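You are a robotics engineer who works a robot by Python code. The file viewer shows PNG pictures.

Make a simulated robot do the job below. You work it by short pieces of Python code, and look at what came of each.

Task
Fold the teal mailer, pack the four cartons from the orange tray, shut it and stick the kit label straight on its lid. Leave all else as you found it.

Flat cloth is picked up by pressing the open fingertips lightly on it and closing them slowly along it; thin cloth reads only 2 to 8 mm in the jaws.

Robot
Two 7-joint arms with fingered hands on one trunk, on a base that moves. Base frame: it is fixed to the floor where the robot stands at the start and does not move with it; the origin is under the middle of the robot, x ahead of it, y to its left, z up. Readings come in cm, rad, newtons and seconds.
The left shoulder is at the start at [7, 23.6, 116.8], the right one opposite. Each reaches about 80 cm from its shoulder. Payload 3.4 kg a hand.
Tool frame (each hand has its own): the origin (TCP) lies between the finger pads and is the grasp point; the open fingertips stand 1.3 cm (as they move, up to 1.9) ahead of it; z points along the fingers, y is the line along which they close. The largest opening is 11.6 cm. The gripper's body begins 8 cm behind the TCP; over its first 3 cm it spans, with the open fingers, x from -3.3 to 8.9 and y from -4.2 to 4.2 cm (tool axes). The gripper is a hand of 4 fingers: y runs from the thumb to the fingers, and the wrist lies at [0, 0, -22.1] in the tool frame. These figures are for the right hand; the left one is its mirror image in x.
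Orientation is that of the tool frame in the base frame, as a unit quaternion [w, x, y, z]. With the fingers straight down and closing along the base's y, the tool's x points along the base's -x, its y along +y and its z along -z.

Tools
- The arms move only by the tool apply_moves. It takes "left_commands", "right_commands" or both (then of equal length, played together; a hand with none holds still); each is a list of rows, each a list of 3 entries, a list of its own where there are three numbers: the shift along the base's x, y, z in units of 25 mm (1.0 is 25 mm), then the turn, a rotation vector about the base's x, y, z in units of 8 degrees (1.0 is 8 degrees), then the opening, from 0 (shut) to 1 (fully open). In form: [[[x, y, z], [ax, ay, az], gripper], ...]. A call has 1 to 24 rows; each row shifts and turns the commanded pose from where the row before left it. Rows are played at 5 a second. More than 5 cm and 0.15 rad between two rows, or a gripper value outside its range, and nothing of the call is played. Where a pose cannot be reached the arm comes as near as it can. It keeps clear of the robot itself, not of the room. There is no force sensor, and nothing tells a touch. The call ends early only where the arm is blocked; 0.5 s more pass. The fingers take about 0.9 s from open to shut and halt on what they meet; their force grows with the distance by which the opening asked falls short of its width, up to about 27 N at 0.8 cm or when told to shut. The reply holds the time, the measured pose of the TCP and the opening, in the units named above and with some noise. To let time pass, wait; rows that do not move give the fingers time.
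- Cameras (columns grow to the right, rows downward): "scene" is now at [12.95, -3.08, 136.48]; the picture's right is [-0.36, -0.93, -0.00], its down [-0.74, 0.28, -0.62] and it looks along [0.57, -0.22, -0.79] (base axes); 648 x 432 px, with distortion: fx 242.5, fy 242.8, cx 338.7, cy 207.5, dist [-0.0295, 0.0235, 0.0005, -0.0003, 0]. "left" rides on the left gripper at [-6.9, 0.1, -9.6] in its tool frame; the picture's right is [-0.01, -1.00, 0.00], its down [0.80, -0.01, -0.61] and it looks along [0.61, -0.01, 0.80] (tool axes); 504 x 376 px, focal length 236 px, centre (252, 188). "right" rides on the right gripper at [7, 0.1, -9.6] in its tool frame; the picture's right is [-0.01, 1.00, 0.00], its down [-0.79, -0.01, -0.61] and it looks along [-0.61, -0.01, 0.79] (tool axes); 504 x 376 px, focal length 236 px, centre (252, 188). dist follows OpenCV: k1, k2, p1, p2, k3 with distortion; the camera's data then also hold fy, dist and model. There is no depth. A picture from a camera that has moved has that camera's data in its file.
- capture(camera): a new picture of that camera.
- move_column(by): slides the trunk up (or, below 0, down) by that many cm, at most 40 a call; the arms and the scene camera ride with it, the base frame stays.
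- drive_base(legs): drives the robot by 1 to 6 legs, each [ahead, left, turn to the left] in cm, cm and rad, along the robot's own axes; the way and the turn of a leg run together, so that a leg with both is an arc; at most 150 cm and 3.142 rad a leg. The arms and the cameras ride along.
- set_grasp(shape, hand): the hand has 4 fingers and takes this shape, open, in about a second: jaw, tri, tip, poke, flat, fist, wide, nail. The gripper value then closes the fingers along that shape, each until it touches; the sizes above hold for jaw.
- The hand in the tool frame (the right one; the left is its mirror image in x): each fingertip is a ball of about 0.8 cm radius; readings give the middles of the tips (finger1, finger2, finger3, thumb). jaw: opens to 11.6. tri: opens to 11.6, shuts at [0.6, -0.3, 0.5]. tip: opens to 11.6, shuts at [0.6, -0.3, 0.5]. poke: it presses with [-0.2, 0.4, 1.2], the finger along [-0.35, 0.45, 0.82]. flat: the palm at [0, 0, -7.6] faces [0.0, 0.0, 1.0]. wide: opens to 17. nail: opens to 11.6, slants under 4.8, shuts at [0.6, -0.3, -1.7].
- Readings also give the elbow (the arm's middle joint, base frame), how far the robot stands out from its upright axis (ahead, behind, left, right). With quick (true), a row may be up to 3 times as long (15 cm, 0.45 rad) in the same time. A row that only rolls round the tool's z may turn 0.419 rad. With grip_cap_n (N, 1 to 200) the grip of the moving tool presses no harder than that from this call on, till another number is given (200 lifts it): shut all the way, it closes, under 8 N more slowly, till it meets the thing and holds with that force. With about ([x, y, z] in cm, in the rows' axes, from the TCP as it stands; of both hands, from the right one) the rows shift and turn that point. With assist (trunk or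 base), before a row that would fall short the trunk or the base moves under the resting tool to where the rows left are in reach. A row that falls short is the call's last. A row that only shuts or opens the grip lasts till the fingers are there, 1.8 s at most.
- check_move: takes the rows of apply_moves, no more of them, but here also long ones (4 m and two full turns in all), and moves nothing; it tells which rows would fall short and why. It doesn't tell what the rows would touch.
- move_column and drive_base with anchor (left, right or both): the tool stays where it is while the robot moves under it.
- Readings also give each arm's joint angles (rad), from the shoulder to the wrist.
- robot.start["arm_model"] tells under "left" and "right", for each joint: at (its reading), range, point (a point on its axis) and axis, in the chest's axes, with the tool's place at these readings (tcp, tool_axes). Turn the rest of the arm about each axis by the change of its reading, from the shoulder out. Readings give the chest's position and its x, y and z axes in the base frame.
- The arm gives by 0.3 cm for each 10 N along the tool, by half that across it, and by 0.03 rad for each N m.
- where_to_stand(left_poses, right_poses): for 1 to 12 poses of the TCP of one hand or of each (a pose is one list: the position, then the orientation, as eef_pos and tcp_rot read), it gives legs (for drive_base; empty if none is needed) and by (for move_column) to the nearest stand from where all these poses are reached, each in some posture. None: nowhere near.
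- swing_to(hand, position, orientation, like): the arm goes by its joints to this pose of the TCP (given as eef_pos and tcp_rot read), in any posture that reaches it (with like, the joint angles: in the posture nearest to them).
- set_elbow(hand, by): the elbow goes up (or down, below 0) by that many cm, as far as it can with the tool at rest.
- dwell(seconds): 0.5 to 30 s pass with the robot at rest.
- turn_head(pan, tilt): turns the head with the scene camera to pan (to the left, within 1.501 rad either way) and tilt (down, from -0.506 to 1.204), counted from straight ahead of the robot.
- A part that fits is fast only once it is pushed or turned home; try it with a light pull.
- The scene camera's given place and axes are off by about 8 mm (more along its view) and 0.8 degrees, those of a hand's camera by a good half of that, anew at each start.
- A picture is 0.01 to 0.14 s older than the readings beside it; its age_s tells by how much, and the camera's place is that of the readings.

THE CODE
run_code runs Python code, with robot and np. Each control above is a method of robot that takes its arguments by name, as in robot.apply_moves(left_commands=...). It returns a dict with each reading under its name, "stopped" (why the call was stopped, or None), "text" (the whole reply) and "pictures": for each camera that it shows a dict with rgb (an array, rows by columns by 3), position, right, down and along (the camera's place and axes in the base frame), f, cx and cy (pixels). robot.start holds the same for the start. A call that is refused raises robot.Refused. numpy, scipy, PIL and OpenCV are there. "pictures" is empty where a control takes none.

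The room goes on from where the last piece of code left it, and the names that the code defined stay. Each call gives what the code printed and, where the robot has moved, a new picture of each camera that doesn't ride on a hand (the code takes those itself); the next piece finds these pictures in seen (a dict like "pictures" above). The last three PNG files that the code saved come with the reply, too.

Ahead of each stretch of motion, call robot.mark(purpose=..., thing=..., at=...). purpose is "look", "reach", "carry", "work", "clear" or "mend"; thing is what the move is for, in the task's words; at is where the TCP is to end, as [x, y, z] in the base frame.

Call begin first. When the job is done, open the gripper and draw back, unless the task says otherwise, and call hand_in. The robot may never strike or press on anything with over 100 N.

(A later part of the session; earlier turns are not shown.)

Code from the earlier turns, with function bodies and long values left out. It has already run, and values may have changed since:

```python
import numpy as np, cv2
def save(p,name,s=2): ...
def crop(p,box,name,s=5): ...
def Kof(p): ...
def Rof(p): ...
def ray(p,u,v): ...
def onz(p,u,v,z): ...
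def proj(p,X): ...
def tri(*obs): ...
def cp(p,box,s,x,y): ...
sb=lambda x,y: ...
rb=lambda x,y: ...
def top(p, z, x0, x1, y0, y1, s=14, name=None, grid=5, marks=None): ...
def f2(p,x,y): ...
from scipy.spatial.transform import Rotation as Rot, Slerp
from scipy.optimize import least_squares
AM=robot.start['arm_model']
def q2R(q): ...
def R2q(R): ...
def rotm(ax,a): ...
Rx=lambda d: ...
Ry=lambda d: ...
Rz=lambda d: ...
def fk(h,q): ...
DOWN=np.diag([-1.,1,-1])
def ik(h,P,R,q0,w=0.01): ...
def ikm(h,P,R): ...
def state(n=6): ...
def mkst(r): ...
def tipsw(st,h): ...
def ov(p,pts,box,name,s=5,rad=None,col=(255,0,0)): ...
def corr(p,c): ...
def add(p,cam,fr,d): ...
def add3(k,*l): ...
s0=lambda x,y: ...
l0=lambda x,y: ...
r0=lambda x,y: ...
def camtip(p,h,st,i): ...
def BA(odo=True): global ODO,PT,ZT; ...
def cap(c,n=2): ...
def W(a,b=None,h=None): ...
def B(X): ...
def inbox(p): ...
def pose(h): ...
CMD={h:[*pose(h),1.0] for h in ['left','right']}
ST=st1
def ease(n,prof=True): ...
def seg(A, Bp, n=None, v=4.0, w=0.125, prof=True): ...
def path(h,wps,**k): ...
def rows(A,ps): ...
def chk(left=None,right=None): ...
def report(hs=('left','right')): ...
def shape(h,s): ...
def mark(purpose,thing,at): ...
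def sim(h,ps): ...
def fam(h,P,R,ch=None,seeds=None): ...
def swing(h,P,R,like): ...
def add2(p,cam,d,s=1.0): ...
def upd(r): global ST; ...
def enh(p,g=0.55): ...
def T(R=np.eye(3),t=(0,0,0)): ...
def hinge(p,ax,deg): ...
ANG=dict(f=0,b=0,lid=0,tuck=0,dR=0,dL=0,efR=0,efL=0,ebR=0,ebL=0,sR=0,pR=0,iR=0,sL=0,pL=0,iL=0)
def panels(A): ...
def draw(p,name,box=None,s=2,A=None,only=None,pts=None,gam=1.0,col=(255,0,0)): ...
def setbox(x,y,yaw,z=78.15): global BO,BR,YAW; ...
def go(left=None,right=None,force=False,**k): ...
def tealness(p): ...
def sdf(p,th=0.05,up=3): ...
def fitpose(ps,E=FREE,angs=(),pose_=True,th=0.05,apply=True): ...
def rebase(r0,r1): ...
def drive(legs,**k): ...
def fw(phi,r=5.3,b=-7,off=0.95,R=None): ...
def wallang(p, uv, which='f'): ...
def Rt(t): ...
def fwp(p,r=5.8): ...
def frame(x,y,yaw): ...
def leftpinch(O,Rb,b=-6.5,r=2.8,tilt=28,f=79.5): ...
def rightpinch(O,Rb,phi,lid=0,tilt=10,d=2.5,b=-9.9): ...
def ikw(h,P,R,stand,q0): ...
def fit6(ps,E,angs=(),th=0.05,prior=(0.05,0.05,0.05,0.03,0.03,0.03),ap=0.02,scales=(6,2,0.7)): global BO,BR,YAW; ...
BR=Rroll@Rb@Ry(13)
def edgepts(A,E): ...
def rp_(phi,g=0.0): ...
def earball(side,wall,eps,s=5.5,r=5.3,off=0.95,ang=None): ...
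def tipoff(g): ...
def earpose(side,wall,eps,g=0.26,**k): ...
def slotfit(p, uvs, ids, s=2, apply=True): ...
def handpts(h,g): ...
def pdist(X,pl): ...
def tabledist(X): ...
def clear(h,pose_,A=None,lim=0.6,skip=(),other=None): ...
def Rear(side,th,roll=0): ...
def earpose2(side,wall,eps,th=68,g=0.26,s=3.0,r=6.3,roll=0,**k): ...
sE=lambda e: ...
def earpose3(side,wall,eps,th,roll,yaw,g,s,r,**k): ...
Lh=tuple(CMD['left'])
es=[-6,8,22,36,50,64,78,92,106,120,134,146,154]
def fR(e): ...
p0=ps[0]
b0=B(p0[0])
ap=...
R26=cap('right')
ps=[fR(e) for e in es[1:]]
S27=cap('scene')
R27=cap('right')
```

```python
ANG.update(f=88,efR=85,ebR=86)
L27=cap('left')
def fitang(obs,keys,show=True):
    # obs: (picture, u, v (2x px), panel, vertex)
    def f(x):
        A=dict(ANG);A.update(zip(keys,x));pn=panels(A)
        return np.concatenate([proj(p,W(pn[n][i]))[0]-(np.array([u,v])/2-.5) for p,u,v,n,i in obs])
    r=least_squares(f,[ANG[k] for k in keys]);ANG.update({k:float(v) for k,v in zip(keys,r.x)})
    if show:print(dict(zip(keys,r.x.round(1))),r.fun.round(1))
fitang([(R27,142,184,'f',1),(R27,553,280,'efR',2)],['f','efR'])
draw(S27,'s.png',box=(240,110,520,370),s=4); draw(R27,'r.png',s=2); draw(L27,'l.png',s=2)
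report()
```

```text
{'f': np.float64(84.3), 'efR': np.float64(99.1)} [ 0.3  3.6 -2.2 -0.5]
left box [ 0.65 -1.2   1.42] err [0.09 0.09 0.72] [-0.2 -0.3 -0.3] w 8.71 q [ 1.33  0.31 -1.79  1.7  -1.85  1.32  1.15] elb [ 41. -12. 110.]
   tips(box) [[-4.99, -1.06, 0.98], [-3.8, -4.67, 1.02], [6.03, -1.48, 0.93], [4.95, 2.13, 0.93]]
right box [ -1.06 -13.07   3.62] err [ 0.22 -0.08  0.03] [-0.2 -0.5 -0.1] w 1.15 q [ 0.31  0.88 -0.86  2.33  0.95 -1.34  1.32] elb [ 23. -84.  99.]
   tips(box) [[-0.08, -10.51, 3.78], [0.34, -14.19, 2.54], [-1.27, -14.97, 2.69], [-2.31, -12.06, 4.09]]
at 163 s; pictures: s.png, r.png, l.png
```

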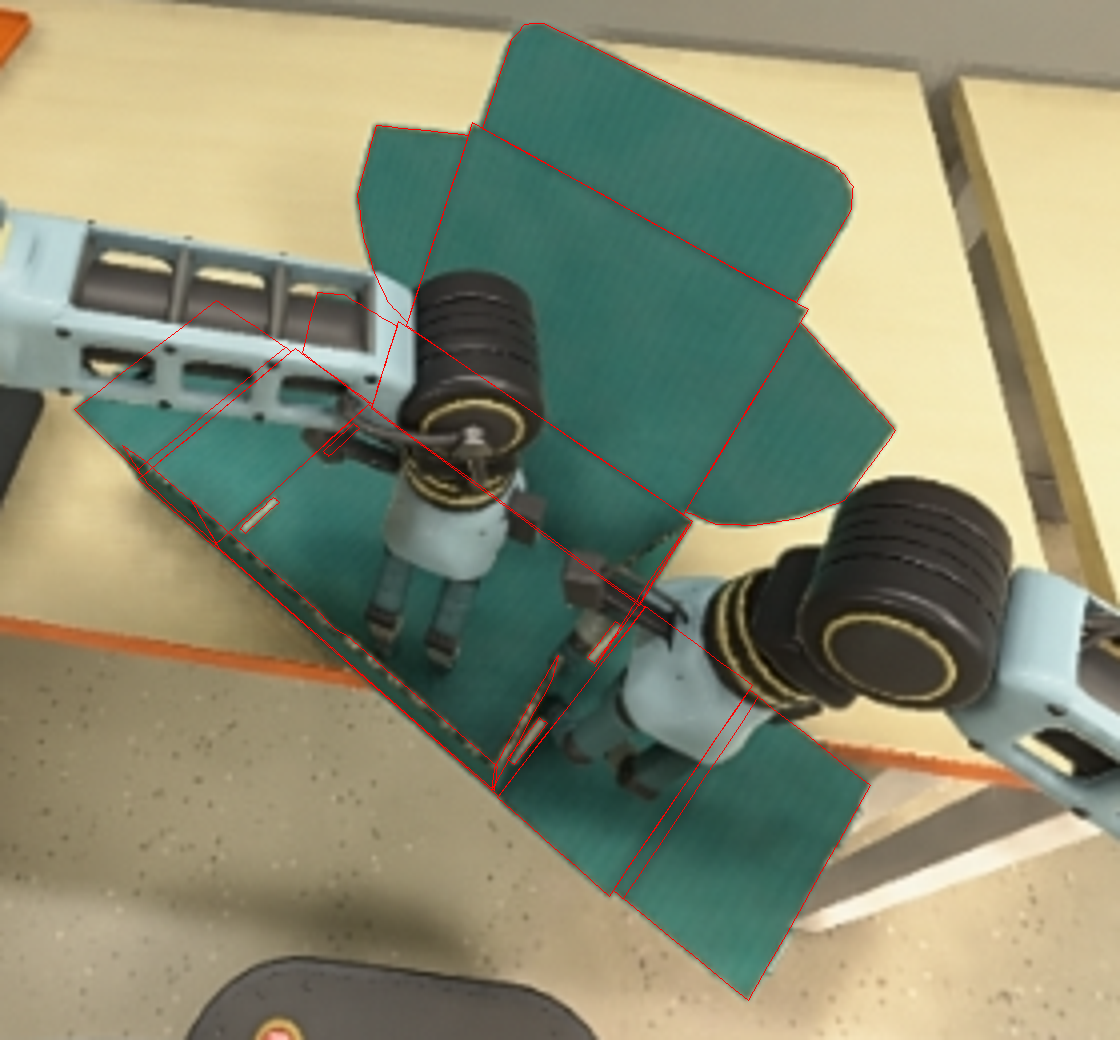

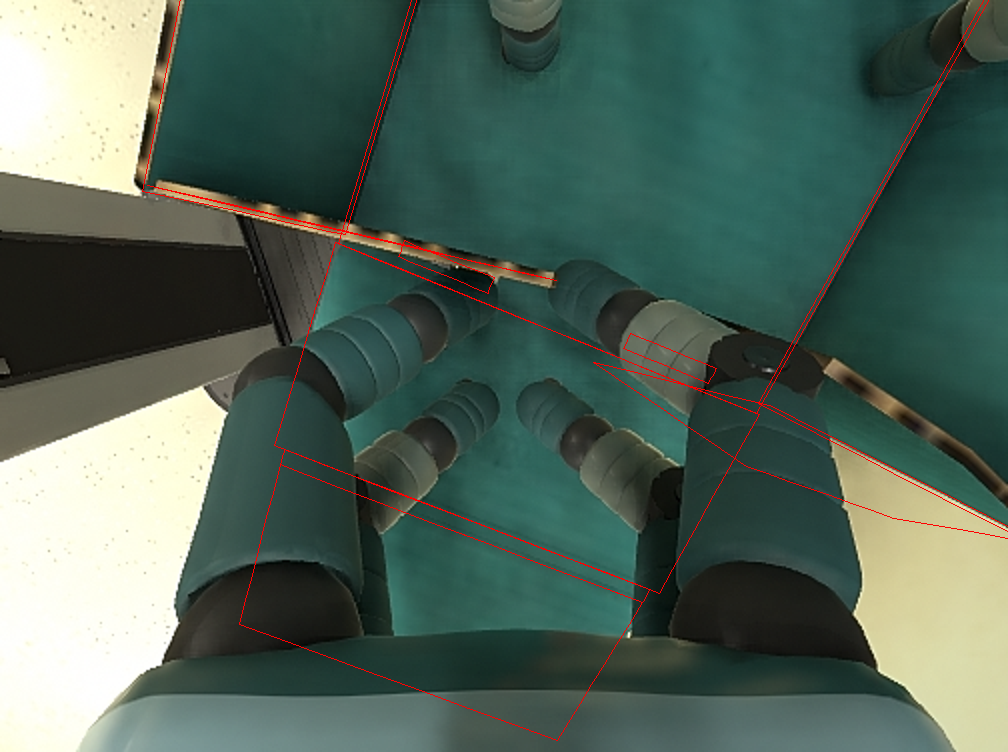

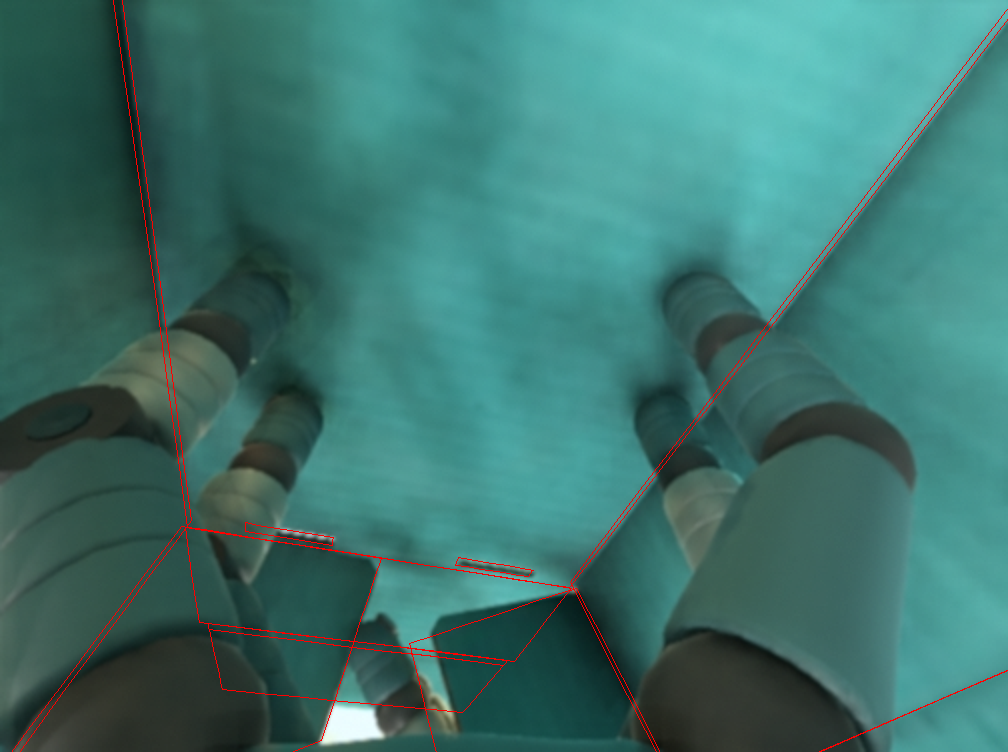

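```python
Lh=tuple(CMD['left']);Rc=tuple(CMD['right'])
ballc=Rc[0]+Rc[1]@np.array([1.9,-tipoff(Rc[2]),0.45]);print(B(ballc))
def byball(X,R,g,loc): return (X-R@np.array(loc),R,g)
def fR2(e):
    I=lambda xs,ys:float(np.interp(e,xs,ys))
    return earpose3('R','f',e,th=I([100,140],[60,50]),roll=I([100,150],[-3,0]),yaw=I([100,150],[-5,-5]),g=I([100,125],[0.22,0.1]),s=3.0,r=5.8,ang=I([100,130],[76,70]))
e0=fR2(100);b1=e0[0]+e0[1]@np.array([1.9,-tipoff(e0[2]),0.45]);print(B(b1))
ps=[]
rv=Rot.from_matrix(e0[1]@Rc[1].T).as_rotvec();print(np.degrees(np.linalg.norm(rv)))
for t,g in zip([0,0.25,0.5,0.75,1],[0.24,0.26,0.26,0.24,0.22]):
    ps.append(byball(ballc+(b1-ballc)*t,Rot.from_rotvec(rv*t).as_matrix()@Rc[1],g,[1.9,-tipoff(g),0.45]))
es2=[112,124,134,142]
ps2=[fR2(e) for e in es2]
for e,f_,p,s_ in zip([99]*5+es2,[84,80,78,76,76,74,72,70,70],ps+ps2,sim('right',ps+ps2)):
    A=dict(ANG,efR=e,f=f_);print(e,B(p[0]).round(1),s_[0].round(2),round(s_[1],2),clear('right',p,A,other=Lh))
for e in [135,140,145]: print(e,[c for c in clear('left',Lh,dict(ANG,efR=e,f=70)) if c[2]=='efR'])
```

```text
[ -3.38452628 -11.92233273   4.02283335]
[ -2.72348253 -11.67840793   4.18262605]
28.809009652232337
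99 [ -0.6 -12.9   3.5] [ 0.32  0.86 -0.85  2.29  0.97 -1.34  1.3 ] 0.0 [(-0.41, 'finc+', 'ebR'), (0.07, 'tipc-', 'efR'), (0.47, 'finc-', 'efR'), (0.51, 'tipo+', 'ebR'), (0.54, 'fino+', 'ebR')]
99 [ -0.5 -13.1   3.6] [ 0.26  0.89 -0.84  2.35  0.86 -1.29  1.43] 0.0 [(-0.99, 'finc+', 'ebR'), (0.07, 'tipc-', 'efR'), (0.46, 'finc-', 'efR')]
99 [ -0.5 -13.3   3.7] [ 0.18  0.91 -0.82  2.41  0.73 -1.26  1.57] 0.0 [(-1.1, 'finc+', 'ebR'), (0.06, 'tipc-', 'efR'), (0.13, 'tipc+', 'ebR'), (0.42, 'finc-', 'efR')]
99 [ -0.6 -13.5   3.7] [ 0.11  0.91 -0.82  2.46  0.58 -1.24  1.71] 0.0 [(-0.89, 'finc+', 'ebR'), (-0.36, 'tipc+', 'ebR'), (0.04, 'tipc-', 'efR'), (0.36, 'finc-', 'efR')]
99 [ -0.8 -13.7   3.7] [ 0.04  0.89 -0.82  2.49  0.41 -1.25  1.85] 0.0 [(-0.66, 'tipc+', 'ebR'), (-0.6, 'finc+', 'ebR'), (0.01, 'tipc-', 'efR'), (0.27, 'finc-', 'efR')]
112 [ -1.4 -12.4   3.8] [ 0.02  0.87 -0.84  2.48  0.37 -1.2   1.85] 0.0 [(-0.34, 'finc+', 'ebR'), (0.1, 'tipc-', 'efR'), (0.28, 'finc-', 'efR')]
124 [ -2.3 -11.2   3.7] [ 0.    0.84 -0.86  2.46  0.32 -1.14  1.86] 0.0 [(0.04, 'finc+', 'ebR'), (0.08, 'tipc-', 'efR'), (0.17, 'finc-', 'efR')]
134 [ -3.  -10.3   3.5] [-0.02  0.82 -0.87  2.45  0.29 -1.09  1.86] 0.0 [(0.1, 'tipc-', 'efR'), (0.12, 'finc-', 'efR'), (0.5, 'finc+', 'ebR'), (1.76, 'tipc-', 'other')]
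142 [-3.4 -9.6  3.3] [-0.03  0.8  -0.88  2.43  0.26 -1.06  1.87] 0.0 [(-0.17, 'finc-', 'efR'), (0.1, 'tipc-', 'efR'), (1.27, 'tipc-', 'other'), (1.83, 'tipc+', 'other'), (1.87, 'finc-', 'other')]
135 [(0.51, 'fino+', 'efR')]
140 [(0.21, 'fino+', 'efR')]
145 [(-0.03, 'fino+', 'efR')]
at 163 s; pictures: none, as the robot has not moved
```

```python
mark('mend','teal mailer: front right ear',ps2[-1][0])
go(right=ps+ps2[:1])
R28=cap('right');S28=cap('scene');ANG.update(efR=112,f=74)
fitpose([S28],{'tuck':[1,2,3,4,5],'dR':[3,4,5],'dL':[3,4,5],'iR':[0,1,2]},angs=('b','lid'))
draw(R28,'r.png',s=2);draw(S28,'s.png',box=(240,110,520,370),s=4)
```

```text
t 165.6 chest [  8.07 -40.94 116.76]
left box [ 0.69 -1.23  1.46] err [0.11 0.05 0.76] [ 0.1 -0.  -0.4] w 8.73 q [ 1.33  0.3  -1.78  1.7  -1.84  1.32  1.14] elb [ 41. -12. 110.]
   tips(box) [[-4.77, -0.89, 1.02], [-3.57, -4.59, 0.96], [6.19, -1.51, 0.95], [4.99, 2.09, 0.95]]
right box [ -1.68 -12.52   3.56] err [-0.23  0.07 -0.2 ] [0.  0.3 0. ] w 1.87 q [ 0.02  0.88 -0.85  2.49  0.37 -1.19  1.87] elb [ 18. -84.  98.]
   tips(box) [[0.16, -10.85, 4.21], [-0.04, -13.99, 2.24], [-3.42, -13.73, 2.11], [-3.55, -10.48, 4.07]]
fit [ 47.76 -38.89 -34.91  67.65  -1.27  -0.15] inliers 0.85
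at 166 s; pictures: scene, r.png, s.png
```

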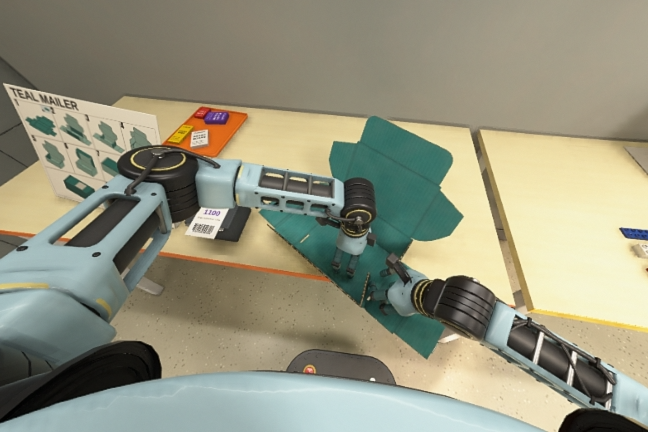

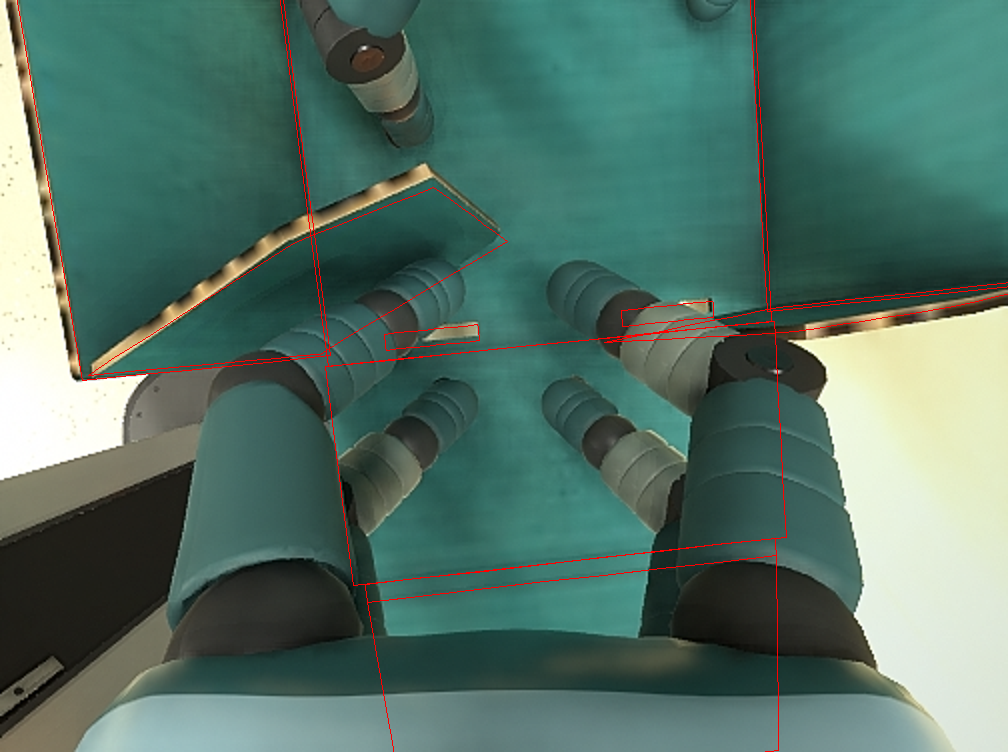

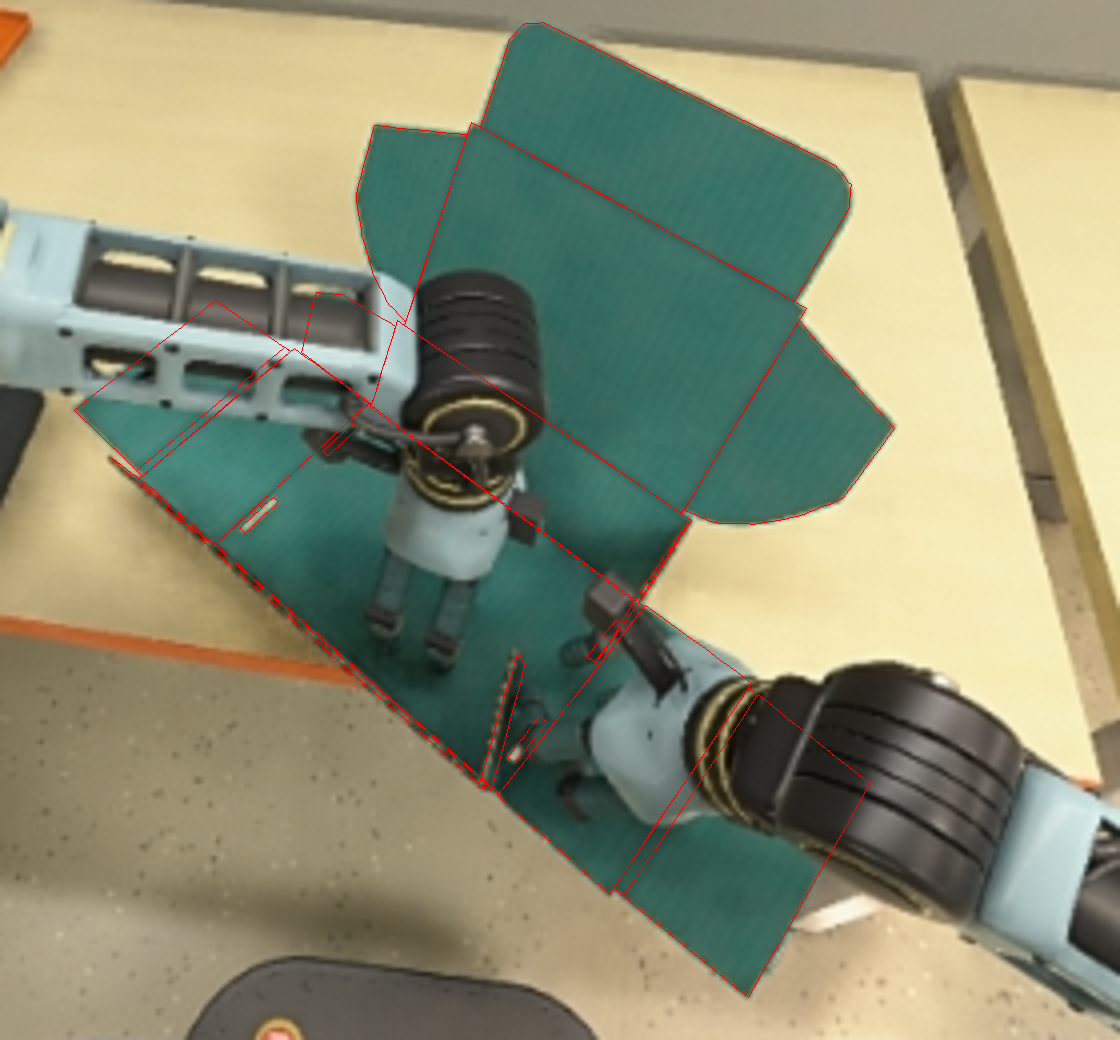

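```python
ps2=[fR2(e) for e in [123,132,139,142]]
mark('work','teal mailer: front right ear',ps2[-1][0])
go(right=ps2)
upd(robot.dwell(seconds=3.5))
R29=cap('right');S29=cap('scene');ANG.update(efR=142,f=70)
fitpose([S29],{'tuck':[1,2,3,4,5],'dR':[3,4,5],'dL':[3,4,5],'iR':[0,1,2]},angs=('b','lid'))
draw(R29,'r.png',s=2);draw(S29,'s.png',box=(240,110,520,370),s=4)
```

```text
t 166.9 chest [  8.09 -40.92 116.75]
left box [ 0.7  -1.27  1.45] err [0.1  0.04 0.75] [ 0.   0.1 -0.4] w 8.66 q [ 1.33  0.3  -1.78  1.7  -1.84  1.32  1.14] elb [ 41. -12. 110.]
   tips(box) [[-4.76, -0.91, 1.01], [-3.56, -4.62, 0.95], [6.2, -1.55, 0.93], [5.01, 2.04, 0.92]]
right box [-3.51 -9.7   3.24] err [-0.1  -0.02 -0.04] [-0.3  0.2 -0.2] w 0.99 q [-0.    0.82 -0.91  2.44  0.25 -1.06  1.9 ] elb [ 17. -83.  96.]
   tips(box) [[-2.02, -8.16, 4.15], [-2.25, -10.9, 1.63], [-4.92, -10.77, 1.55], [-4.98, -7.79, 3.92]]
fit [ 47.82 -38.87 -34.99  67.85  -1.49  -0.23] inliers 0.81
at 170 s; pictures: scene, r.png, s.png
```

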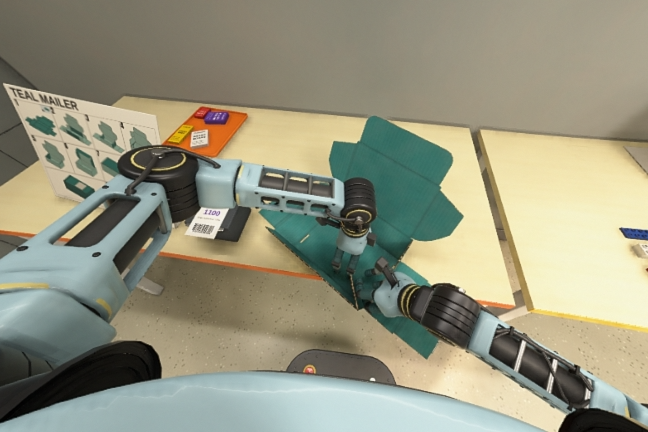

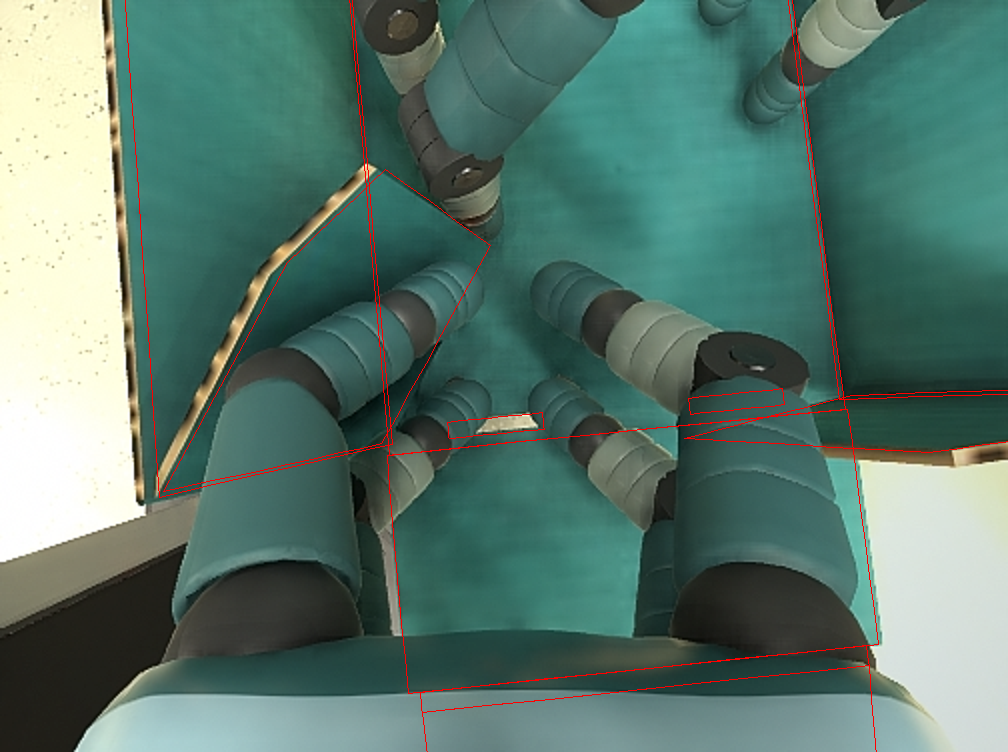

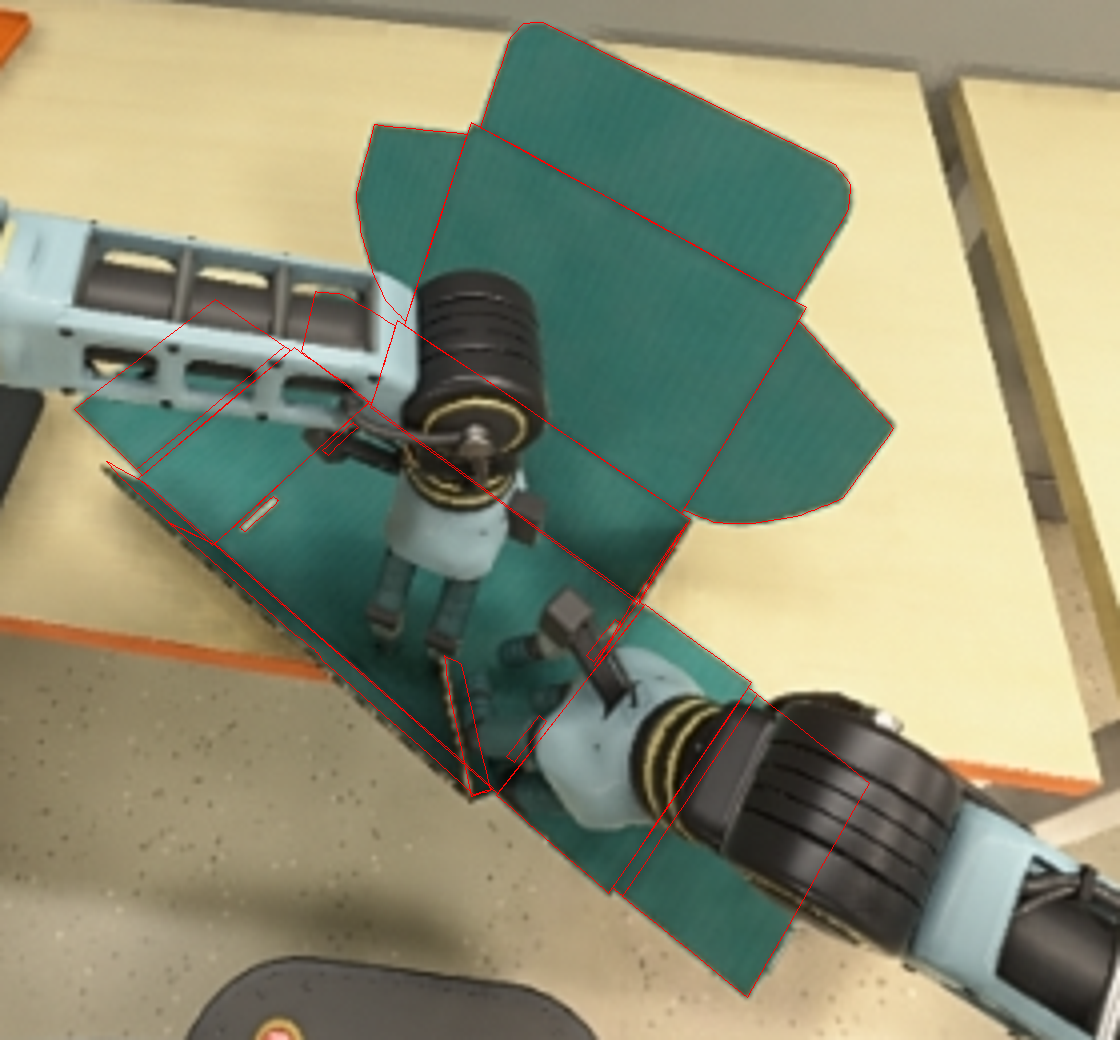

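```python
def sidept(t1,phi,rho,off=0.95):
    d=lambda a:np.array([np.cos(np.radians(a)),np.sin(np.radians(a))])
    al=t1+phi;return np.array([0,-0.14])+7.8*d(t1)+0.65*d(t1+phi/2)+rho*d(al)+off*np.array([d(al)[1],-d(al)[0]])
def wallpt(t1,r,off=0.95):
    c,s=np.cos(np.radians(t1)),np.sin(np.radians(t1));return np.array([r*c+off*s,-0.14+r*s-off*c])
def sidepose(side,U,L,a=-1.0):
    sg=-1 if side=='R' else 1;P3=lambda p:np.array([a,sg*(12.1+p[0]),p[1]])
    y=P3(U)-P3(L);sep=np.linalg.norm(y);y/=sep;x=np.array([-1.,0,0]) if side=='R' else np.array([1.,0,0]);z=np.cross(x,y)
    R=np.c_[x,y,z];return W((P3(U)+P3(L))/2-0.45*z),BR@R,float(np.clip((sep/2-0.8)/5.8,0,1))
def sideplan(side,a=-1.0,T1=88.5):
    out=[];D=14.0;Uv=sidept(T1,0,5.7);Lv=wallpt(T1,3.8);sep=Uv[1]-Lv[1];pv=np.degrees(np.arctan2(Uv[1]+.14,Uv[0]));Dv=np.hypot(Uv[0],Uv[1]+.14)
    for p in [-7,4,16,28,40,51,61,70,77,pv]:
        U=np.array([0,-.14])+np.interp(p,[0,60,pv],[D,13.7,Dv])*np.array([np.cos(np.radians(p)),np.sin(np.radians(p))]);L=U+(Lv-Uv)
        t1=max(0.8*max(p+4,0),0) if p<65 else np.degrees(np.arctan2(L[1]+.14,L[0])+np.arcsin(.95/np.hypot(L[0],L[1]+.14)))
        ph=np.interp(p,[-4,58,70,pv],[0,44,25,0])
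        out.append((sidepose(side,U,L,a),t1,ph))
    for ph in [13,26,39,52,65,78,91,103,115,127,138,149,159,168,175]:
        out.append((sidepose(side,sidept(T1,ph,np.interp(ph,[0,40,130,175],[5.7,5.7,4.3,4.4])),wallpt(T1,np.interp(ph,[90,170],[3.8,3.2])),a),T1,ph))
    return out
SP=sideplan('R');Lh=(W(0,2.5,0.7),BR@Rz(90)@DOWN,0.75)
ANG.update(efR=80,ebR=84,f=67)
Rc=tuple(CMD['right'])
tr=[fR2(e) for e in [128,112,98]]
S0=SP[0][0]
tr+=seg(tr[-1],(W(-2.2,-17.5,5.0),tr[-1][1],0.1),2,prof=False)
rv=Rot.from_matrix(S0[1]@tr[-1][1].T).as_rotvec();print(np.degrees(np.linalg.norm(rv)));R0_=tr[-1][1]
from scipy.interpolate import PchipInterpolator as PC
kn=PC([0,0.25,0.5,0.8,0.92,1],[[-2.2,-17.5,5],[-2.5,-25,5.5],[-2.5,-31,2.5],[-1.5,-31.5,-5.2],[-1,-29.2,-6.9],B(S0[0])])
N=15
for i in range(1,N+1):
    t=i/N;u=min(1,t/0.93);tr.append((W(kn(t)),Rot.from_rotvec(rv*u).as_matrix()@R0_,float(np.interp(t,[0.35,0.85],[0.1,S0[2]]))))
allp=tr+[s[0] for s in SP[1:]];sm=sim('right',allp)
for p,s_ in zip(tr,sm): print(B(p[0]).round(1),round(p[2],2),s_[0].round(2),round(s_[1],2),round(s_[2],1),clear('right',p,ANG,other=Lh))
print()
for (p,t1,ph),s_ in zip(SP[1:],sm[len(tr):]):
    A=dict(ANG,sR=t1,pR=ph/2,iR=ph/2,efR=90,ebR=90)
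    print(round(t1),round(ph),B(p[0]).round(1),round(p[2],2),s_[0].round(2),round(s_[1],2),round(s_[2],1),[c for c in clear('right',p,A,other=Lh,lim=0.3) if not c[1].startswith('tip')])
```

```text
105.17319632088204
[ -2.6 -10.8   3.7] 0.1 [ 0.03  0.85 -0.89  2.46  0.31 -1.12  1.88] 0.0 0.0 [(-0.9, 'fino-', 'efR'), (-0.54, 'fino+', 'efR'), (-0.51, 'tipo-', 'efR'), (-0.49, 'finc-', 'efR'), (0.04, 'tipo+', 'efR'), (0.21, 'finc+', 'ebR')]
[ -1.4 -12.4   3.8] 0.16 [ 0.05  0.89 -0.86  2.48  0.38 -1.19  1.87] 0.0 0.0 [(-1.1, 'finc-', 'efR'), (-0.46, 'finc+', 'ebR'), (0.15, 'tipo-', 'efR'), (0.56, 'fino-', 'efR')]
[ -0.8 -13.9   3.7] 0.22 [ 0.06  0.92 -0.84  2.5   0.42 -1.24  1.87] 0.0 0.0 [(-1.0, 'finc-', 'efR'), (-0.65, 'finc+', 'ebR'), (-0.63, 'tipc+', 'ebR'), (-0.09, 'tipc-', 'efR')]
[ -1.5 -15.7   4.4] 0.16 [ 0.11  1.   -0.85  2.51  0.57 -1.22  1.86] 0.71 4.5 [(0.01, 'tipc-', 'efR'), (0.38, 'finc-', 'efR')]
[ -2.2 -17.5   5. ] 0.1 [ 0.2   1.11 -0.88  2.51  0.77 -1.14  1.83] 1.25 10.2 []
[ -2.3 -19.7   5.3] 0.1 [ 0.22  1.46 -1.07  2.51  0.77 -0.52  1.68] 1.77 16.3 []
[ -2.4 -21.7   5.4] 0.1 [ 0.07  1.59 -1.29  2.51 -0.9  -0.35  2.92] 1.67 17.1 []
[ -2.5 -23.6   5.5] 0.1 [ 0.3   1.6  -1.7   2.51 -1.28 -0.58  3.  ] 1.39 14.3 []
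[ -2.5 -25.5   5.5] 0.1 [ 0.15  1.64 -1.64  2.51 -1.43 -0.67  3.  ] 0.92 10.6 []
[ -2.5 -27.5   5. ] 0.1 [ 0.07  1.68 -1.63  2.51 -1.5  -0.74  2.94] 0.42 4.9 []
[ -2.5 -29.4   4.1] 0.17 [ 0.04  1.7  -1.66  2.48 -1.59 -0.78  2.91] 0.0 0.0 []
[ -2.5 -30.7   3.1] 0.25 [ 0.02  1.65 -1.68  2.35 -1.79 -0.87  2.98] 0.0 0.0 []
[ -2.5 -31.1   1.9] 0.34 [ 0.01  1.58 -1.69  2.23 -1.92 -0.94  2.99] 0.0 0.0 []
[ -2.3 -31.3   0.2] 0.43 [ 0.09  1.48 -1.76  2.08 -2.03 -1.01  3.  ] 0.0 0.0 []
[ -2.1 -31.4  -1.8] 0.51 [ 0.19  1.38 -1.86  1.91 -2.1  -1.1   3.  ] 0.0 0.0 []
[ -1.8 -31.5  -3.7] 0.6 [ 0.2   1.28 -1.87  1.74 -2.18 -1.19  3.  ] 0.0 0.0 []
[ -1.5 -31.5  -5.2] 0.69 [ 0.21  1.19 -1.86  1.58 -2.25 -1.28  2.99] 0.0 0.0 []
[ -1.2 -30.6  -6.4] 0.75 [ 0.22  1.09 -1.85  1.44 -2.31 -1.34  2.98] 0.0 0.0 []
[ -1.  -28.8  -6.9] 0.75 [ 0.25  1.02 -1.84  1.34 -2.37 -1.37  2.95] 0.0 0.0 []
[ -1.  -26.3  -7. ] 0.75 [ 0.27  0.99 -1.83  1.37 -2.36 -1.31  2.94] 0.0 0.0 []

6 6 [ -1.  -26.4  -4.3] 0.75 [ 0.29  1.09 -1.83  1.52 -2.37 -1.26  2.91] 0.0 0.0 []
16 14 [ -1.  -25.8  -1.5] 0.75 [ 0.32  1.19 -1.83  1.67 -2.37 -1.2   2.89] 0.0 0.0 []
26 23 [ -1.  -24.7   1.2] 0.75 [ 0.35  1.26 -1.82  1.81 -2.37 -1.13  2.87] 0.0 0.0 []
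35 31 [ -1.  -23.    3.5] 0.75 [ 0.38  1.31 -1.8   1.92 -2.35 -1.05  2.85] 0.0 0.0 []
44 39 [ -1.  -21.1   5.4] 0.75 [ 0.4   1.33 -1.78  2.01 -2.32 -0.97  2.83] 0.0 0.0 []
52 39 [ -1.  -19.1   6.7] 0.75 [ 0.42  1.33 -1.75  2.07 -2.28 -0.9   2.81] 0.0 0.0 []
42 25 [ -1.  -17.2   7.7] 0.75 [ 0.44  1.31 -1.73  2.11 -2.23 -0.84  2.77] 0.0 0.0 [(-1.0, 'finc+', 'iR'), (-1.0, 'fino+', 'iR')]
62 13 [ -1.  -15.6   8.3] 0.75 [ 0.45  1.29 -1.71  2.13 -2.19 -0.8   2.75] 0.0 0.0 [(-1.07, 'finc+', 'iR'), (-1.07, 'fino+', 'iR')]
88 0 [ -1.  -13.7   8.8] 0.75 [ 0.46  1.25 -1.68  2.14 -2.14 -0.75  2.71] 0.0 0.0 []
88 13 [ -1.  -13.    8.9] 0.77 [ 0.48  1.3  -1.64  2.25 -1.96 -0.56  2.58] 0.0 0.0 []
88 26 [ -1.  -12.3   8.9] 0.77 [ 0.5   1.33 -1.6   2.35 -1.63 -0.4   2.3 ] 0.0 0.0 []
88 39 [ -1.  -11.7   8.7] 0.76 [ 0.68  1.33 -1.7   2.42 -1.05 -0.34  1.8 ] 0.0 0.0 []
88 52 [ -1.  -11.2   8.3] 0.73 [ 0.95  1.29 -1.9   2.47 -0.51 -0.4   1.38] 0.0 0.0 []
88 65 [ -1.  -10.8   7.8] 0.69 [ 1.15  1.23 -2.02  2.49 -0.13 -0.5   1.14] 0.0 0.0 []
88 78 [ -1.  -10.5   7.3] 0.63 [ 1.29  1.15 -2.07  2.5   0.13 -0.61  1.02] 0.0 0.0 []
88 91 [ -1.  -10.4   6.7] 0.58 [ 1.38  1.06 -2.09  2.49  0.34 -0.71  0.95] 0.0 0.0 []
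88 103 [ -1.  -10.3   6.2] 0.52 [ 1.44  0.99 -2.09  2.46  0.49 -0.78  0.91] 0.0 0.0 []
88 115 [ -1.  -10.4   5.6] 0.46 [ 1.48  0.92 -2.09  2.44  0.62 -0.84  0.89] 0.0 0.0 []
88 127 [ -1.  -10.6   5.2] 0.4 [ 1.51  0.87 -2.09  2.41  0.72 -0.89  0.86] 0.0 0.0 []
88 138 [ -1.  -10.8   4.8] 0.34 [ 1.53  0.81 -2.08  2.38  0.84 -0.94  0.84] 0.0 0.0 []
88 149 [ -1.  -11.    4.4] 0.28 [ 1.55  0.75 -2.07  2.33  0.95 -0.99  0.81] 0.0 0.0 []
88 159 [ -1.  -11.2   4.1] 0.22 [ 1.56  0.7  -2.06  2.3   1.04 -1.03  0.78] 0.0 0.0 []
88 168 [ -1.  -11.5   3.8] 0.16 [ 1.57  0.66 -2.05  2.27  1.11 -1.06  0.76] 0.0 0.0 []
88 175 [ -1.  -11.7   3.7] 0.12 [ 1.57  0.63 -2.05  2.24  1.16 -1.1   0.74] 0.0 0.0 []
at 170 s; pictures: none, as the robot has not moved
```

```python
lo_,hi_=np.array(AM['right']['range']).T
def standpose(dx,dy,dh,dz=0):
    x,y,hd=ST['r']['robot x, y, heading'];c=ST['chest']
    return [c[0]+dx,c[1]+dy,c[2]+dz,hd+dh]
def evalpath(h,ps,stand,q0):
    q=np.array(q0);Q=[];E=0
    for P,R,g in ps:
        q,e,a,pts=ikw(h,P,R,stand,q);Q.append(q);E=max(E,e+a/5)
    return np.array(Q),E
sub=[Rc]+allp[::2]+[allp[-1]]
import time;t0=time.time();res=[]
for dx,dy,dh in [(-6,0,0),(-10,0,0),(-6,6,0),(-6,10,0),(-10,10,0),(0,10,0),(0,14,0),(-5,5,-0.25),(-5,10,-0.3),(-8,12,-0.3),(-4,8,-0.15),(-8,4,-0.2),(-4,0,-0.3),(-8,18,-0.45)]:
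    st=standpose(dx,dy,dh);Q,E=evalpath('right',sub,st,ST['right_q']);QL,EL=evalpath('left',[tuple(CMD['left']),Lh],st,ST['left_q'])
    print((dx,dy,dh),'E',round(E,2),round(EL,2),'elb',Q[:,3].max().round(2),Q[:,3].min().round(2),'|q6|min',np.abs(Q[:,5]).min().round(2),'marg',np.minimum(Q-lo_,hi_-Q).min(0).round(2),'step',np.abs(np.diff(Q,axis=0)).max().round(2),'L',QL[-1].round(2))
print(time.time()-t0)
```

```text
(-6, 0, 0) E 2.6 0.0 elb 2.51 1.29 |q6|min 0.41 marg [0.89 0.67 0.   0.   0.8  0.5  0.  ] step 1.37 L [ 1.34  0.31 -1.76  1.41 -1.75  1.28  0.54]
(-10, 0, 0) E 0.62 0.0 elb 2.51 1.23 |q6|min 0.32 marg [0.93 0.71 0.   0.   0.9  0.5  0.  ] step 1.2 L [ 1.32  0.22 -1.73  1.18 -1.72  1.29  0.39]
(-6, 6, 0) E 1.92 0.0 elb 2.51 1.16 |q6|min 0.22 marg [0.   0.63 0.   0.   0.68 0.35 0.  ] step 2.17 L [ 1.32  0.1  -1.74  1.23 -1.75  1.31  0.56]
(-6, 10, 0) E 0.4 0.0 elb 2.51 0.99 |q6|min 0.05 marg [1.16 0.32 0.   0.   1.51 0.32 0.91] step 0.98 L [ 1.3  -0.05 -1.73  1.07 -1.74  1.32  0.54]
(-10, 10, 0) E 0.01 0.01 elb 2.44 0.91 |q6|min 0.1 marg [0.97 0.46 0.   0.08 1.27 0.35 1.07] step 1.03 L [ 1.28 -0.17 -1.69  0.76 -1.72  1.32  0.35]
(0, 10, 0) E 2.4 0.0 elb 2.51 1.05 |q6|min 0.02 marg [1.09 0.3  0.   0.   1.76 0.26 0.99] step 1.05 L [ 1.31  0.05 -1.77  1.38 -1.79  1.32  0.78]
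(0, 14, 0) E 1.24 0.0 elb 2.51 0.85 |q6|min 0.05 marg [0.97 0.47 1.06 0.   1.19 0.32 0.9 ] step 1.34 L [ 1.29 -0.1  -1.76  1.21 -1.78  1.33  0.75]
(-5, 5, -0.25) E 2.24 0.0 elb 2.48 1.2 |q6|min 0.2 marg [0.9  0.57 0.   0.03 0.74 0.56 0.  ] step 1.66 L [ 1.35  0.55 -1.79  1.65 -1.79  1.26  0.79]
(-5, 10, -0.3) E 0.03 0.0 elb 2.39 0.9 |q6|min 0.05 marg [0.93 0.65 0.   0.13 1.07 0.62 1.62] step 0.87 L [ 1.34  0.45 -1.77  1.56 -1.78  1.28  0.85]
(-8, 12, -0.3) E 0.02 0.0 elb 2.27 0.68 |q6|min 0.17 marg [0.95 0.58 0.02 0.24 1.48 0.53 0.  ] step 0.81 L [ 1.33  0.36 -1.74  1.36 -1.75  1.29  0.74]
(-4, 8, -0.15) E 4.01 0.0 elb 2.51 1.15 |q6|min 0.17 marg [0.   0.64 0.   0.   0.67 0.43 0.  ] step 2.35 L [ 1.33  0.3  -1.77  1.48 -1.78  1.29  0.76]
(-8, 4, -0.2) E 2.01 0.0 elb 2.45 1.2 |q6|min 0.17 marg [0.92 0.59 0.   0.06 0.81 0.57 0.  ] step 1.64 L [ 1.34  0.47 -1.76  1.48 -1.75  1.27  0.65]
(-4, 0, -0.3) E 0.1 0.0 elb 2.51 1.23 |q6|min 0.16 marg [0.34 0.51 1.53 0.   0.27 0.15 0.  ] step 0.98 L [ 1.37  0.8  -1.83  1.86 -1.83  1.23  0.81]
(-8, 18, -0.45) E 1.72 0.0 elb 2.04 0.2 |q6|min 0.74 marg [0.85 0.7  1.7  0.16 0.81 0.25 0.63] step 0.75 L [ 1.33  0.39 -1.72  1.35 -1.74  1.29  0.83]
14.436899423599243
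at 170 s; pictures: none, as the robot has not moved
```

```python
wp=[s[0] for s in SP][::-1][::2]
np.set_printoptions(linewidth=200,suppress=True)
for dx,dy,dh in [(0,0,0),(-6,0,0),(-6,6,0),(-5,8,-0.3),(-3,10,-0.45),(-8,8,-0.2)]:
    st=standpose(dx,dy,dh)
    for nm,q0 in [('nat',[0.3,1.0,-0.3,2.0,-1.25,1.5,2.0]),('flip',[0.3,1.0,-0.3,2.0,1.9,-1.5,-1.1])]:
        q=ikw('right',wp[0][0],wp[0][1],st,q0)[0]
        Q,E=evalpath('right',wp,st,q)
        print((dx,dy,dh),nm,'E',round(E,2),'elb',Q[:,3].max().round(2),Q[:,3].min().round(2),'|q6|min',np.abs(Q[:,5]).min().round(2),'step',np.abs(np.diff(Q,axis=0)).max().round(2),'end',Q[0].round(2),'mid',Q[7].round(2),'start',Q[-1].round(2))
```

```text
(0, 0, 0) nat E 0.0 elb 2.49 1.37 |q6|min 0.55 step 0.76 end [ 0.07  0.25 -0.65  2.24 -2.83  1.99  3.  ] mid [-0.82  0.26 -0.    2.26 -1.39  0.78  1.47] start [-0.65  0.19  0.22  1.37 -0.97  1.41  0.77]
(0, 0, 0) flip E 0.0 elb 2.49 1.37 |q6|min 0.17 step 0.46 end [ 0.33  0.51 -0.88  2.24  0.61 -1.85  0.16] mid [-0.53  1.1  -0.54  2.26  0.41  0.3   0.04] start [-0.43  0.87 -0.76  1.37  0.13  1.14  0.16]
(-6, 0, 0) nat E 0.0 elb 2.33 1.31 |q6|min 0.73 step 0.62 end [ 0.27  0.26 -0.64  2.04 -2.69  1.93  3.  ] mid [-0.58  0.23 -0.02  2.14 -1.51  0.82  1.64] start [-0.48  0.16  0.24  1.31 -1.06  1.39  0.87]
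(-6, 0, 0) flip E 0.0 elb 2.33 1.31 |q6|min 0.23 step 0.53 end [ 0.48  0.46 -0.86  2.04  0.7  -1.79  0.08] mid [-0.05  1.14 -0.87  2.14  0.66  0.29 -0.02] start [-0.09  0.93 -1.09  1.31  0.35  1.12  0.14]
(-6, 6, 0) nat E 0.0 elb 2.33 1.17 |q6|min 0.86 step 0.46 end [ 0.26  0.5  -0.58  2.12 -2.5   1.86  3.  ] mid [-0.59  0.24  0.18  2.09 -1.38  0.99  1.6 ] start [-0.41  0.23  0.35  1.17 -1.06  1.53  0.89]
(-6, 6, 0) flip E 0.0 elb 2.33 1.17 |q6|min 0.54 step 0.65 end [ 0.4   0.65 -0.74  2.12  0.78 -1.74 -0.01] mid [-0.61  0.44  0.09  2.09  1.93 -0.8  -1.61] start [-0.44  0.32  0.23  1.17  2.23 -1.46 -2.3 ]
(-5, 8, -0.3) nat E 0.0 elb 2.11 1.01 |q6|min 0.81 step 0.47 end [ 0.61  0.37 -0.95  1.88 -2.38  1.76  2.96] mid [-0.23  0.45 -0.22  1.92 -1.34  0.92  1.66] start [-0.12  0.35 -0.04  1.01 -1.03  1.49  0.92]
(-5, 8, -0.3) flip E 0.0 elb 2.11 1.01 |q6|min 0.8 step 0.47 end [ 0.61  0.37 -0.96  1.88  0.77 -1.75 -0.18] mid [-0.23  0.46 -0.23  1.92  1.81 -0.91 -1.49] start [-0.12  0.36 -0.05  1.01  2.12 -1.49 -2.23]
(-3, 10, -0.45) nat E 0.0 elb 2.04 0.87 |q6|min 0.94 step 0.4 end [ 0.65  0.29 -1.02  1.82 -2.37  1.75  2.88] mid [-0.11  0.41 -0.31  1.84 -1.36  1.03  1.67] start [ 0.05  0.34 -0.16  0.87 -1.09  1.56  0.92]
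(-3, 10, -0.45) flip E 0.0 elb 2.04 0.87 |q6|min 0.93 step 0.4 end [ 0.66  0.29 -1.02  1.82  0.78 -1.75 -0.26] mid [-0.11  0.42 -0.32  1.84  1.79 -1.02 -1.48] start [ 0.05  0.34 -0.16  0.87  2.06 -1.56 -2.23]
(-8, 8, -0.2) nat E 0.0 elb 2.09 0.99 |q6|min 0.79 step 0.47 end [ 0.61  0.44 -0.88  1.85 -2.35  1.74  2.97] mid [-0.25  0.44 -0.13  1.9  -1.32  0.91  1.66] start [-0.13  0.35  0.05  0.99 -1.02  1.48  0.91]
(-8, 8, -0.2) flip E 0.0 elb 2.09 0.99 |q6|min 0.78 step 0.48 end [ 0.61  0.44 -0.89  1.85  0.8  -1.73 -0.17] mid [-0.25  0.45 -0.14  1.9   1.83 -0.9  -1.49] start [-0.13  0.35  0.04  0.99  2.12 -1.48 -2.23]
at 170 s; pictures: none, as the robot has not moved
```

```python
def Rside(th,roll,yaw=0): # right hand heading +b, pitched th down, rolled from camera-up (0) to camera toward -a (90)
    return Rz(yaw)@Rear('R',th)@Rz(-roll)
print(np.degrees(Rot.from_matrix(BR@Rside(0,90)@S0[1].T).magnitude()))
tr=[fR2(e) for e in [128,112,99]]
kn=PC([0,0.2,0.5,0.66,0.84,0.93,1],[B(tr[-1][0]),[-2,-18.5,5],[-2.3,-26,5.5],[-2.3,-31,3.0],[-1.5,-31.5,-4.6],[-1,-29.4,-6.8],B(S0[0])])
N=19
for i in range(1,N+1):
    t=i/N;ro=np.interp(t,[0.03,0.66],[0,90]);th=np.interp(t,[0,0.3,0.55,0.95],[60,56,50,1.5]);yw=np.interp(t,[0,0.3],[-5,0])
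    tr.append((W(kn(t)),BR@Rside(th,ro,yw),float(np.interp(t,[0,0.6,0.9],[0.2,0.2,S0[2]]))))
print(np.round([np.linalg.norm(Rot.from_matrix(b[1]@a[1].T).as_rotvec()) for a,b in zip(tr,tr[1:])],3))
allp=tr+[s[0] for s in SP[1:]]
for d in [(-6,0,0),(-8,0,0),(-7,0,-0.12)]:
    st=standpose(*d);Q,E=evalpath('right',[Rc]+allp,st,ST['right_q']);print(d,E);print(Q[::3].round(2))
for p in tr[3:]: print(B(p[0]).round(1),clear('right',p,ANG,other=Lh,lim=1))
```

```text
1.4999999999999896
[0.072 0.054 0.069 0.145 0.145 0.145 0.145 0.141 0.133 0.133 0.133 0.133 0.149 0.172 0.132 0.111 0.111 0.111 0.111 0.111 0.006]
(-6, 0, 0) 5.588181233262686
[[ 0.16  0.75 -0.86  2.28  0.45 -1.05  1.8 ]
 [ 0.23  0.84 -0.82  2.33  0.58 -1.24  1.78]
 [ 0.19  1.09 -0.81  2.44  0.72 -1.04  1.47]
 [ 0.15  1.37 -0.84  2.51  0.77 -0.77  1.08]
 [ 0.17  1.66 -0.99  2.51  0.85 -0.36  0.61]
 [ 0.85  1.82 -1.94  2.42  0.4   0.08  0.37]
 [ 0.88  1.44 -2.28  1.92  0.86  0.77 -0.21]
 [ 0.61  0.98 -2.19  1.37  0.98  1.32 -0.18]
 [ 0.72  1.1  -2.17  1.61  0.95  1.22 -0.22]
 [ 0.86  1.24 -2.13  1.93  0.97  0.98 -0.26]
 [ 0.91  1.19 -2.05  2.03  1.11  0.83 -0.34]
 [ 1.01  1.23 -1.96  2.22  1.58  0.42 -0.7 ]
 [ 1.73  0.95 -2.49  2.33  2.77  0.44 -1.41]
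 [ 1.83  0.79 -2.57  2.25  2.86  0.37 -1.32]
 [ 1.83  0.75 -2.57  2.14  2.86  0.16 -1.25]
 [ 1.86  0.48 -2.31  2.07  1.38 -0.77  0.64]]
(-8, 0, 0) 4.454455685601381
[[ 0.21  0.73 -0.85  2.22  0.5  -1.04  1.76]
 [ 0.28  0.81 -0.82  2.26  0.62 -1.24  1.74]
 [ 0.24  1.05 -0.8   2.38  0.77 -1.06  1.42]
 [ 0.2   1.32 -0.83  2.46  0.83 -0.81  1.02]
 [ 0.13  1.6  -0.89  2.51  0.77 -0.47  0.7 ]
 [ 0.67  1.77 -1.72  2.39  0.53  0.07  0.31]
 [ 0.63  1.44 -1.95  1.9   0.79  0.71 -0.12]
 [ 0.47  1.02 -1.91  1.35  0.83  1.23 -0.08]
 [ 0.54  1.12 -1.89  1.59  0.83  1.13 -0.11]
 [ 0.65  1.25 -1.83  1.9   0.88  0.9  -0.15]
 [ 0.7   1.19 -1.76  1.99  1.01  0.73 -0.23]
 [ 0.75  1.22 -1.63  2.17  1.5   0.3  -0.62]
 [ 1.7   0.95 -2.42  2.26  2.84  0.38 -1.46]
 [ 1.86  0.74 -2.57  2.17  2.86  0.28 -1.26]
 [ 1.79  0.64 -2.26  2.11  1.13 -0.66  0.69]
 [ 1.79  0.51 -2.24  1.99  1.41 -0.82  0.54]]
(-7, 0, -0.12) 0.014985710129838778
[[ 0.28  0.6  -0.93  2.15  0.52 -1.09  1.67]
 [ 0.36  0.67 -0.9   2.19  0.62 -1.29  1.66]
 [ 0.34  0.89 -0.89  2.31  0.77 -1.15  1.33]
 [ 0.32  1.13 -0.91  2.4   0.87 -0.94  0.9 ]
 [ 0.27  1.41 -0.95  2.46  0.92 -0.64  0.47]
 [-0.37  1.71 -0.62  2.36  0.78  0.04  0.11]
 [-0.32  1.32 -0.79  1.89  0.19  0.53  0.35]
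 [-0.12  0.89 -0.9   1.33  0.04  1.02  0.38]
 [-0.15  0.96 -0.85  1.57  0.09  0.9   0.38]
 [-0.14  1.05 -0.81  1.87  0.14  0.65  0.4 ]
 [-0.01  0.97 -0.86  1.95  0.11  0.46  0.46]
 [ 0.35  1.05 -1.14  2.12  0.12  0.04  0.62]
 [ 0.93  0.99 -1.56  2.2   0.59 -0.44  0.46]
 [ 1.12  0.81 -1.61  2.14  0.88 -0.83  0.39]
 [ 1.2   0.67 -1.64  2.03  1.04 -1.06  0.37]
 [ 1.25  0.53 -1.66  1.91  1.17 -1.26  0.35]]
[ -1.2 -15.    4.2] [(-0.54, 'tipc-', 'efR'), (-0.14, 'finc-', 'efR'), (0.33, 'tipc+', 'ebR'), (0.51, 'finc+', 'ebR')]
[ -1.6 -16.3   4.5] []
[ -1.9 -17.5   4.8] []
[ -2.  -18.8   5. ] []
[ -2.1 -20.    5.2] []
[ -2.2 -21.3   5.3] []
[ -2.2 -22.6   5.4] []
[ -2.3 -23.9   5.5] []
[ -2.3 -25.3   5.5] []
[ -2.3 -26.9   5.4] []
[ -2.3 -28.9   4.7] []
[ -2.3 -30.6   3.6] []
[ -2.3 -31.1   2.3] []
[ -2.1 -31.3   0. ] []
[ -1.8 -31.5  -2.6] [(0.86, 'tipc+', 'iR'), (0.86, 'tipo+', 'iR')]
[ -1.5 -31.5  -4.7] [(0.91, 'tipc+', 'iR'), (0.91, 'tipo+', 'iR')]
[ -1.1 -30.5  -6.2] [(0.81, 'tipc+', 'iR'), (0.81, 'tipo+', 'iR')]
[ -1.  -28.8  -6.9] [(0.79, 'tipc+', 'iR'), (0.79, 'tipo+', 'iR'), (0.95, 'finc+', 'iR'), (0.95, 'fino+', 'iR')]
[ -1.  -26.3  -7. ] [(0.67, 'finc+', 'iR'), (0.67, 'fino+', 'iR'), (0.93, 'tipc+', 'iR'), (0.93, 'tipo+', 'iR')]
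at 170 s; pictures: none, as the robot has not moved
```

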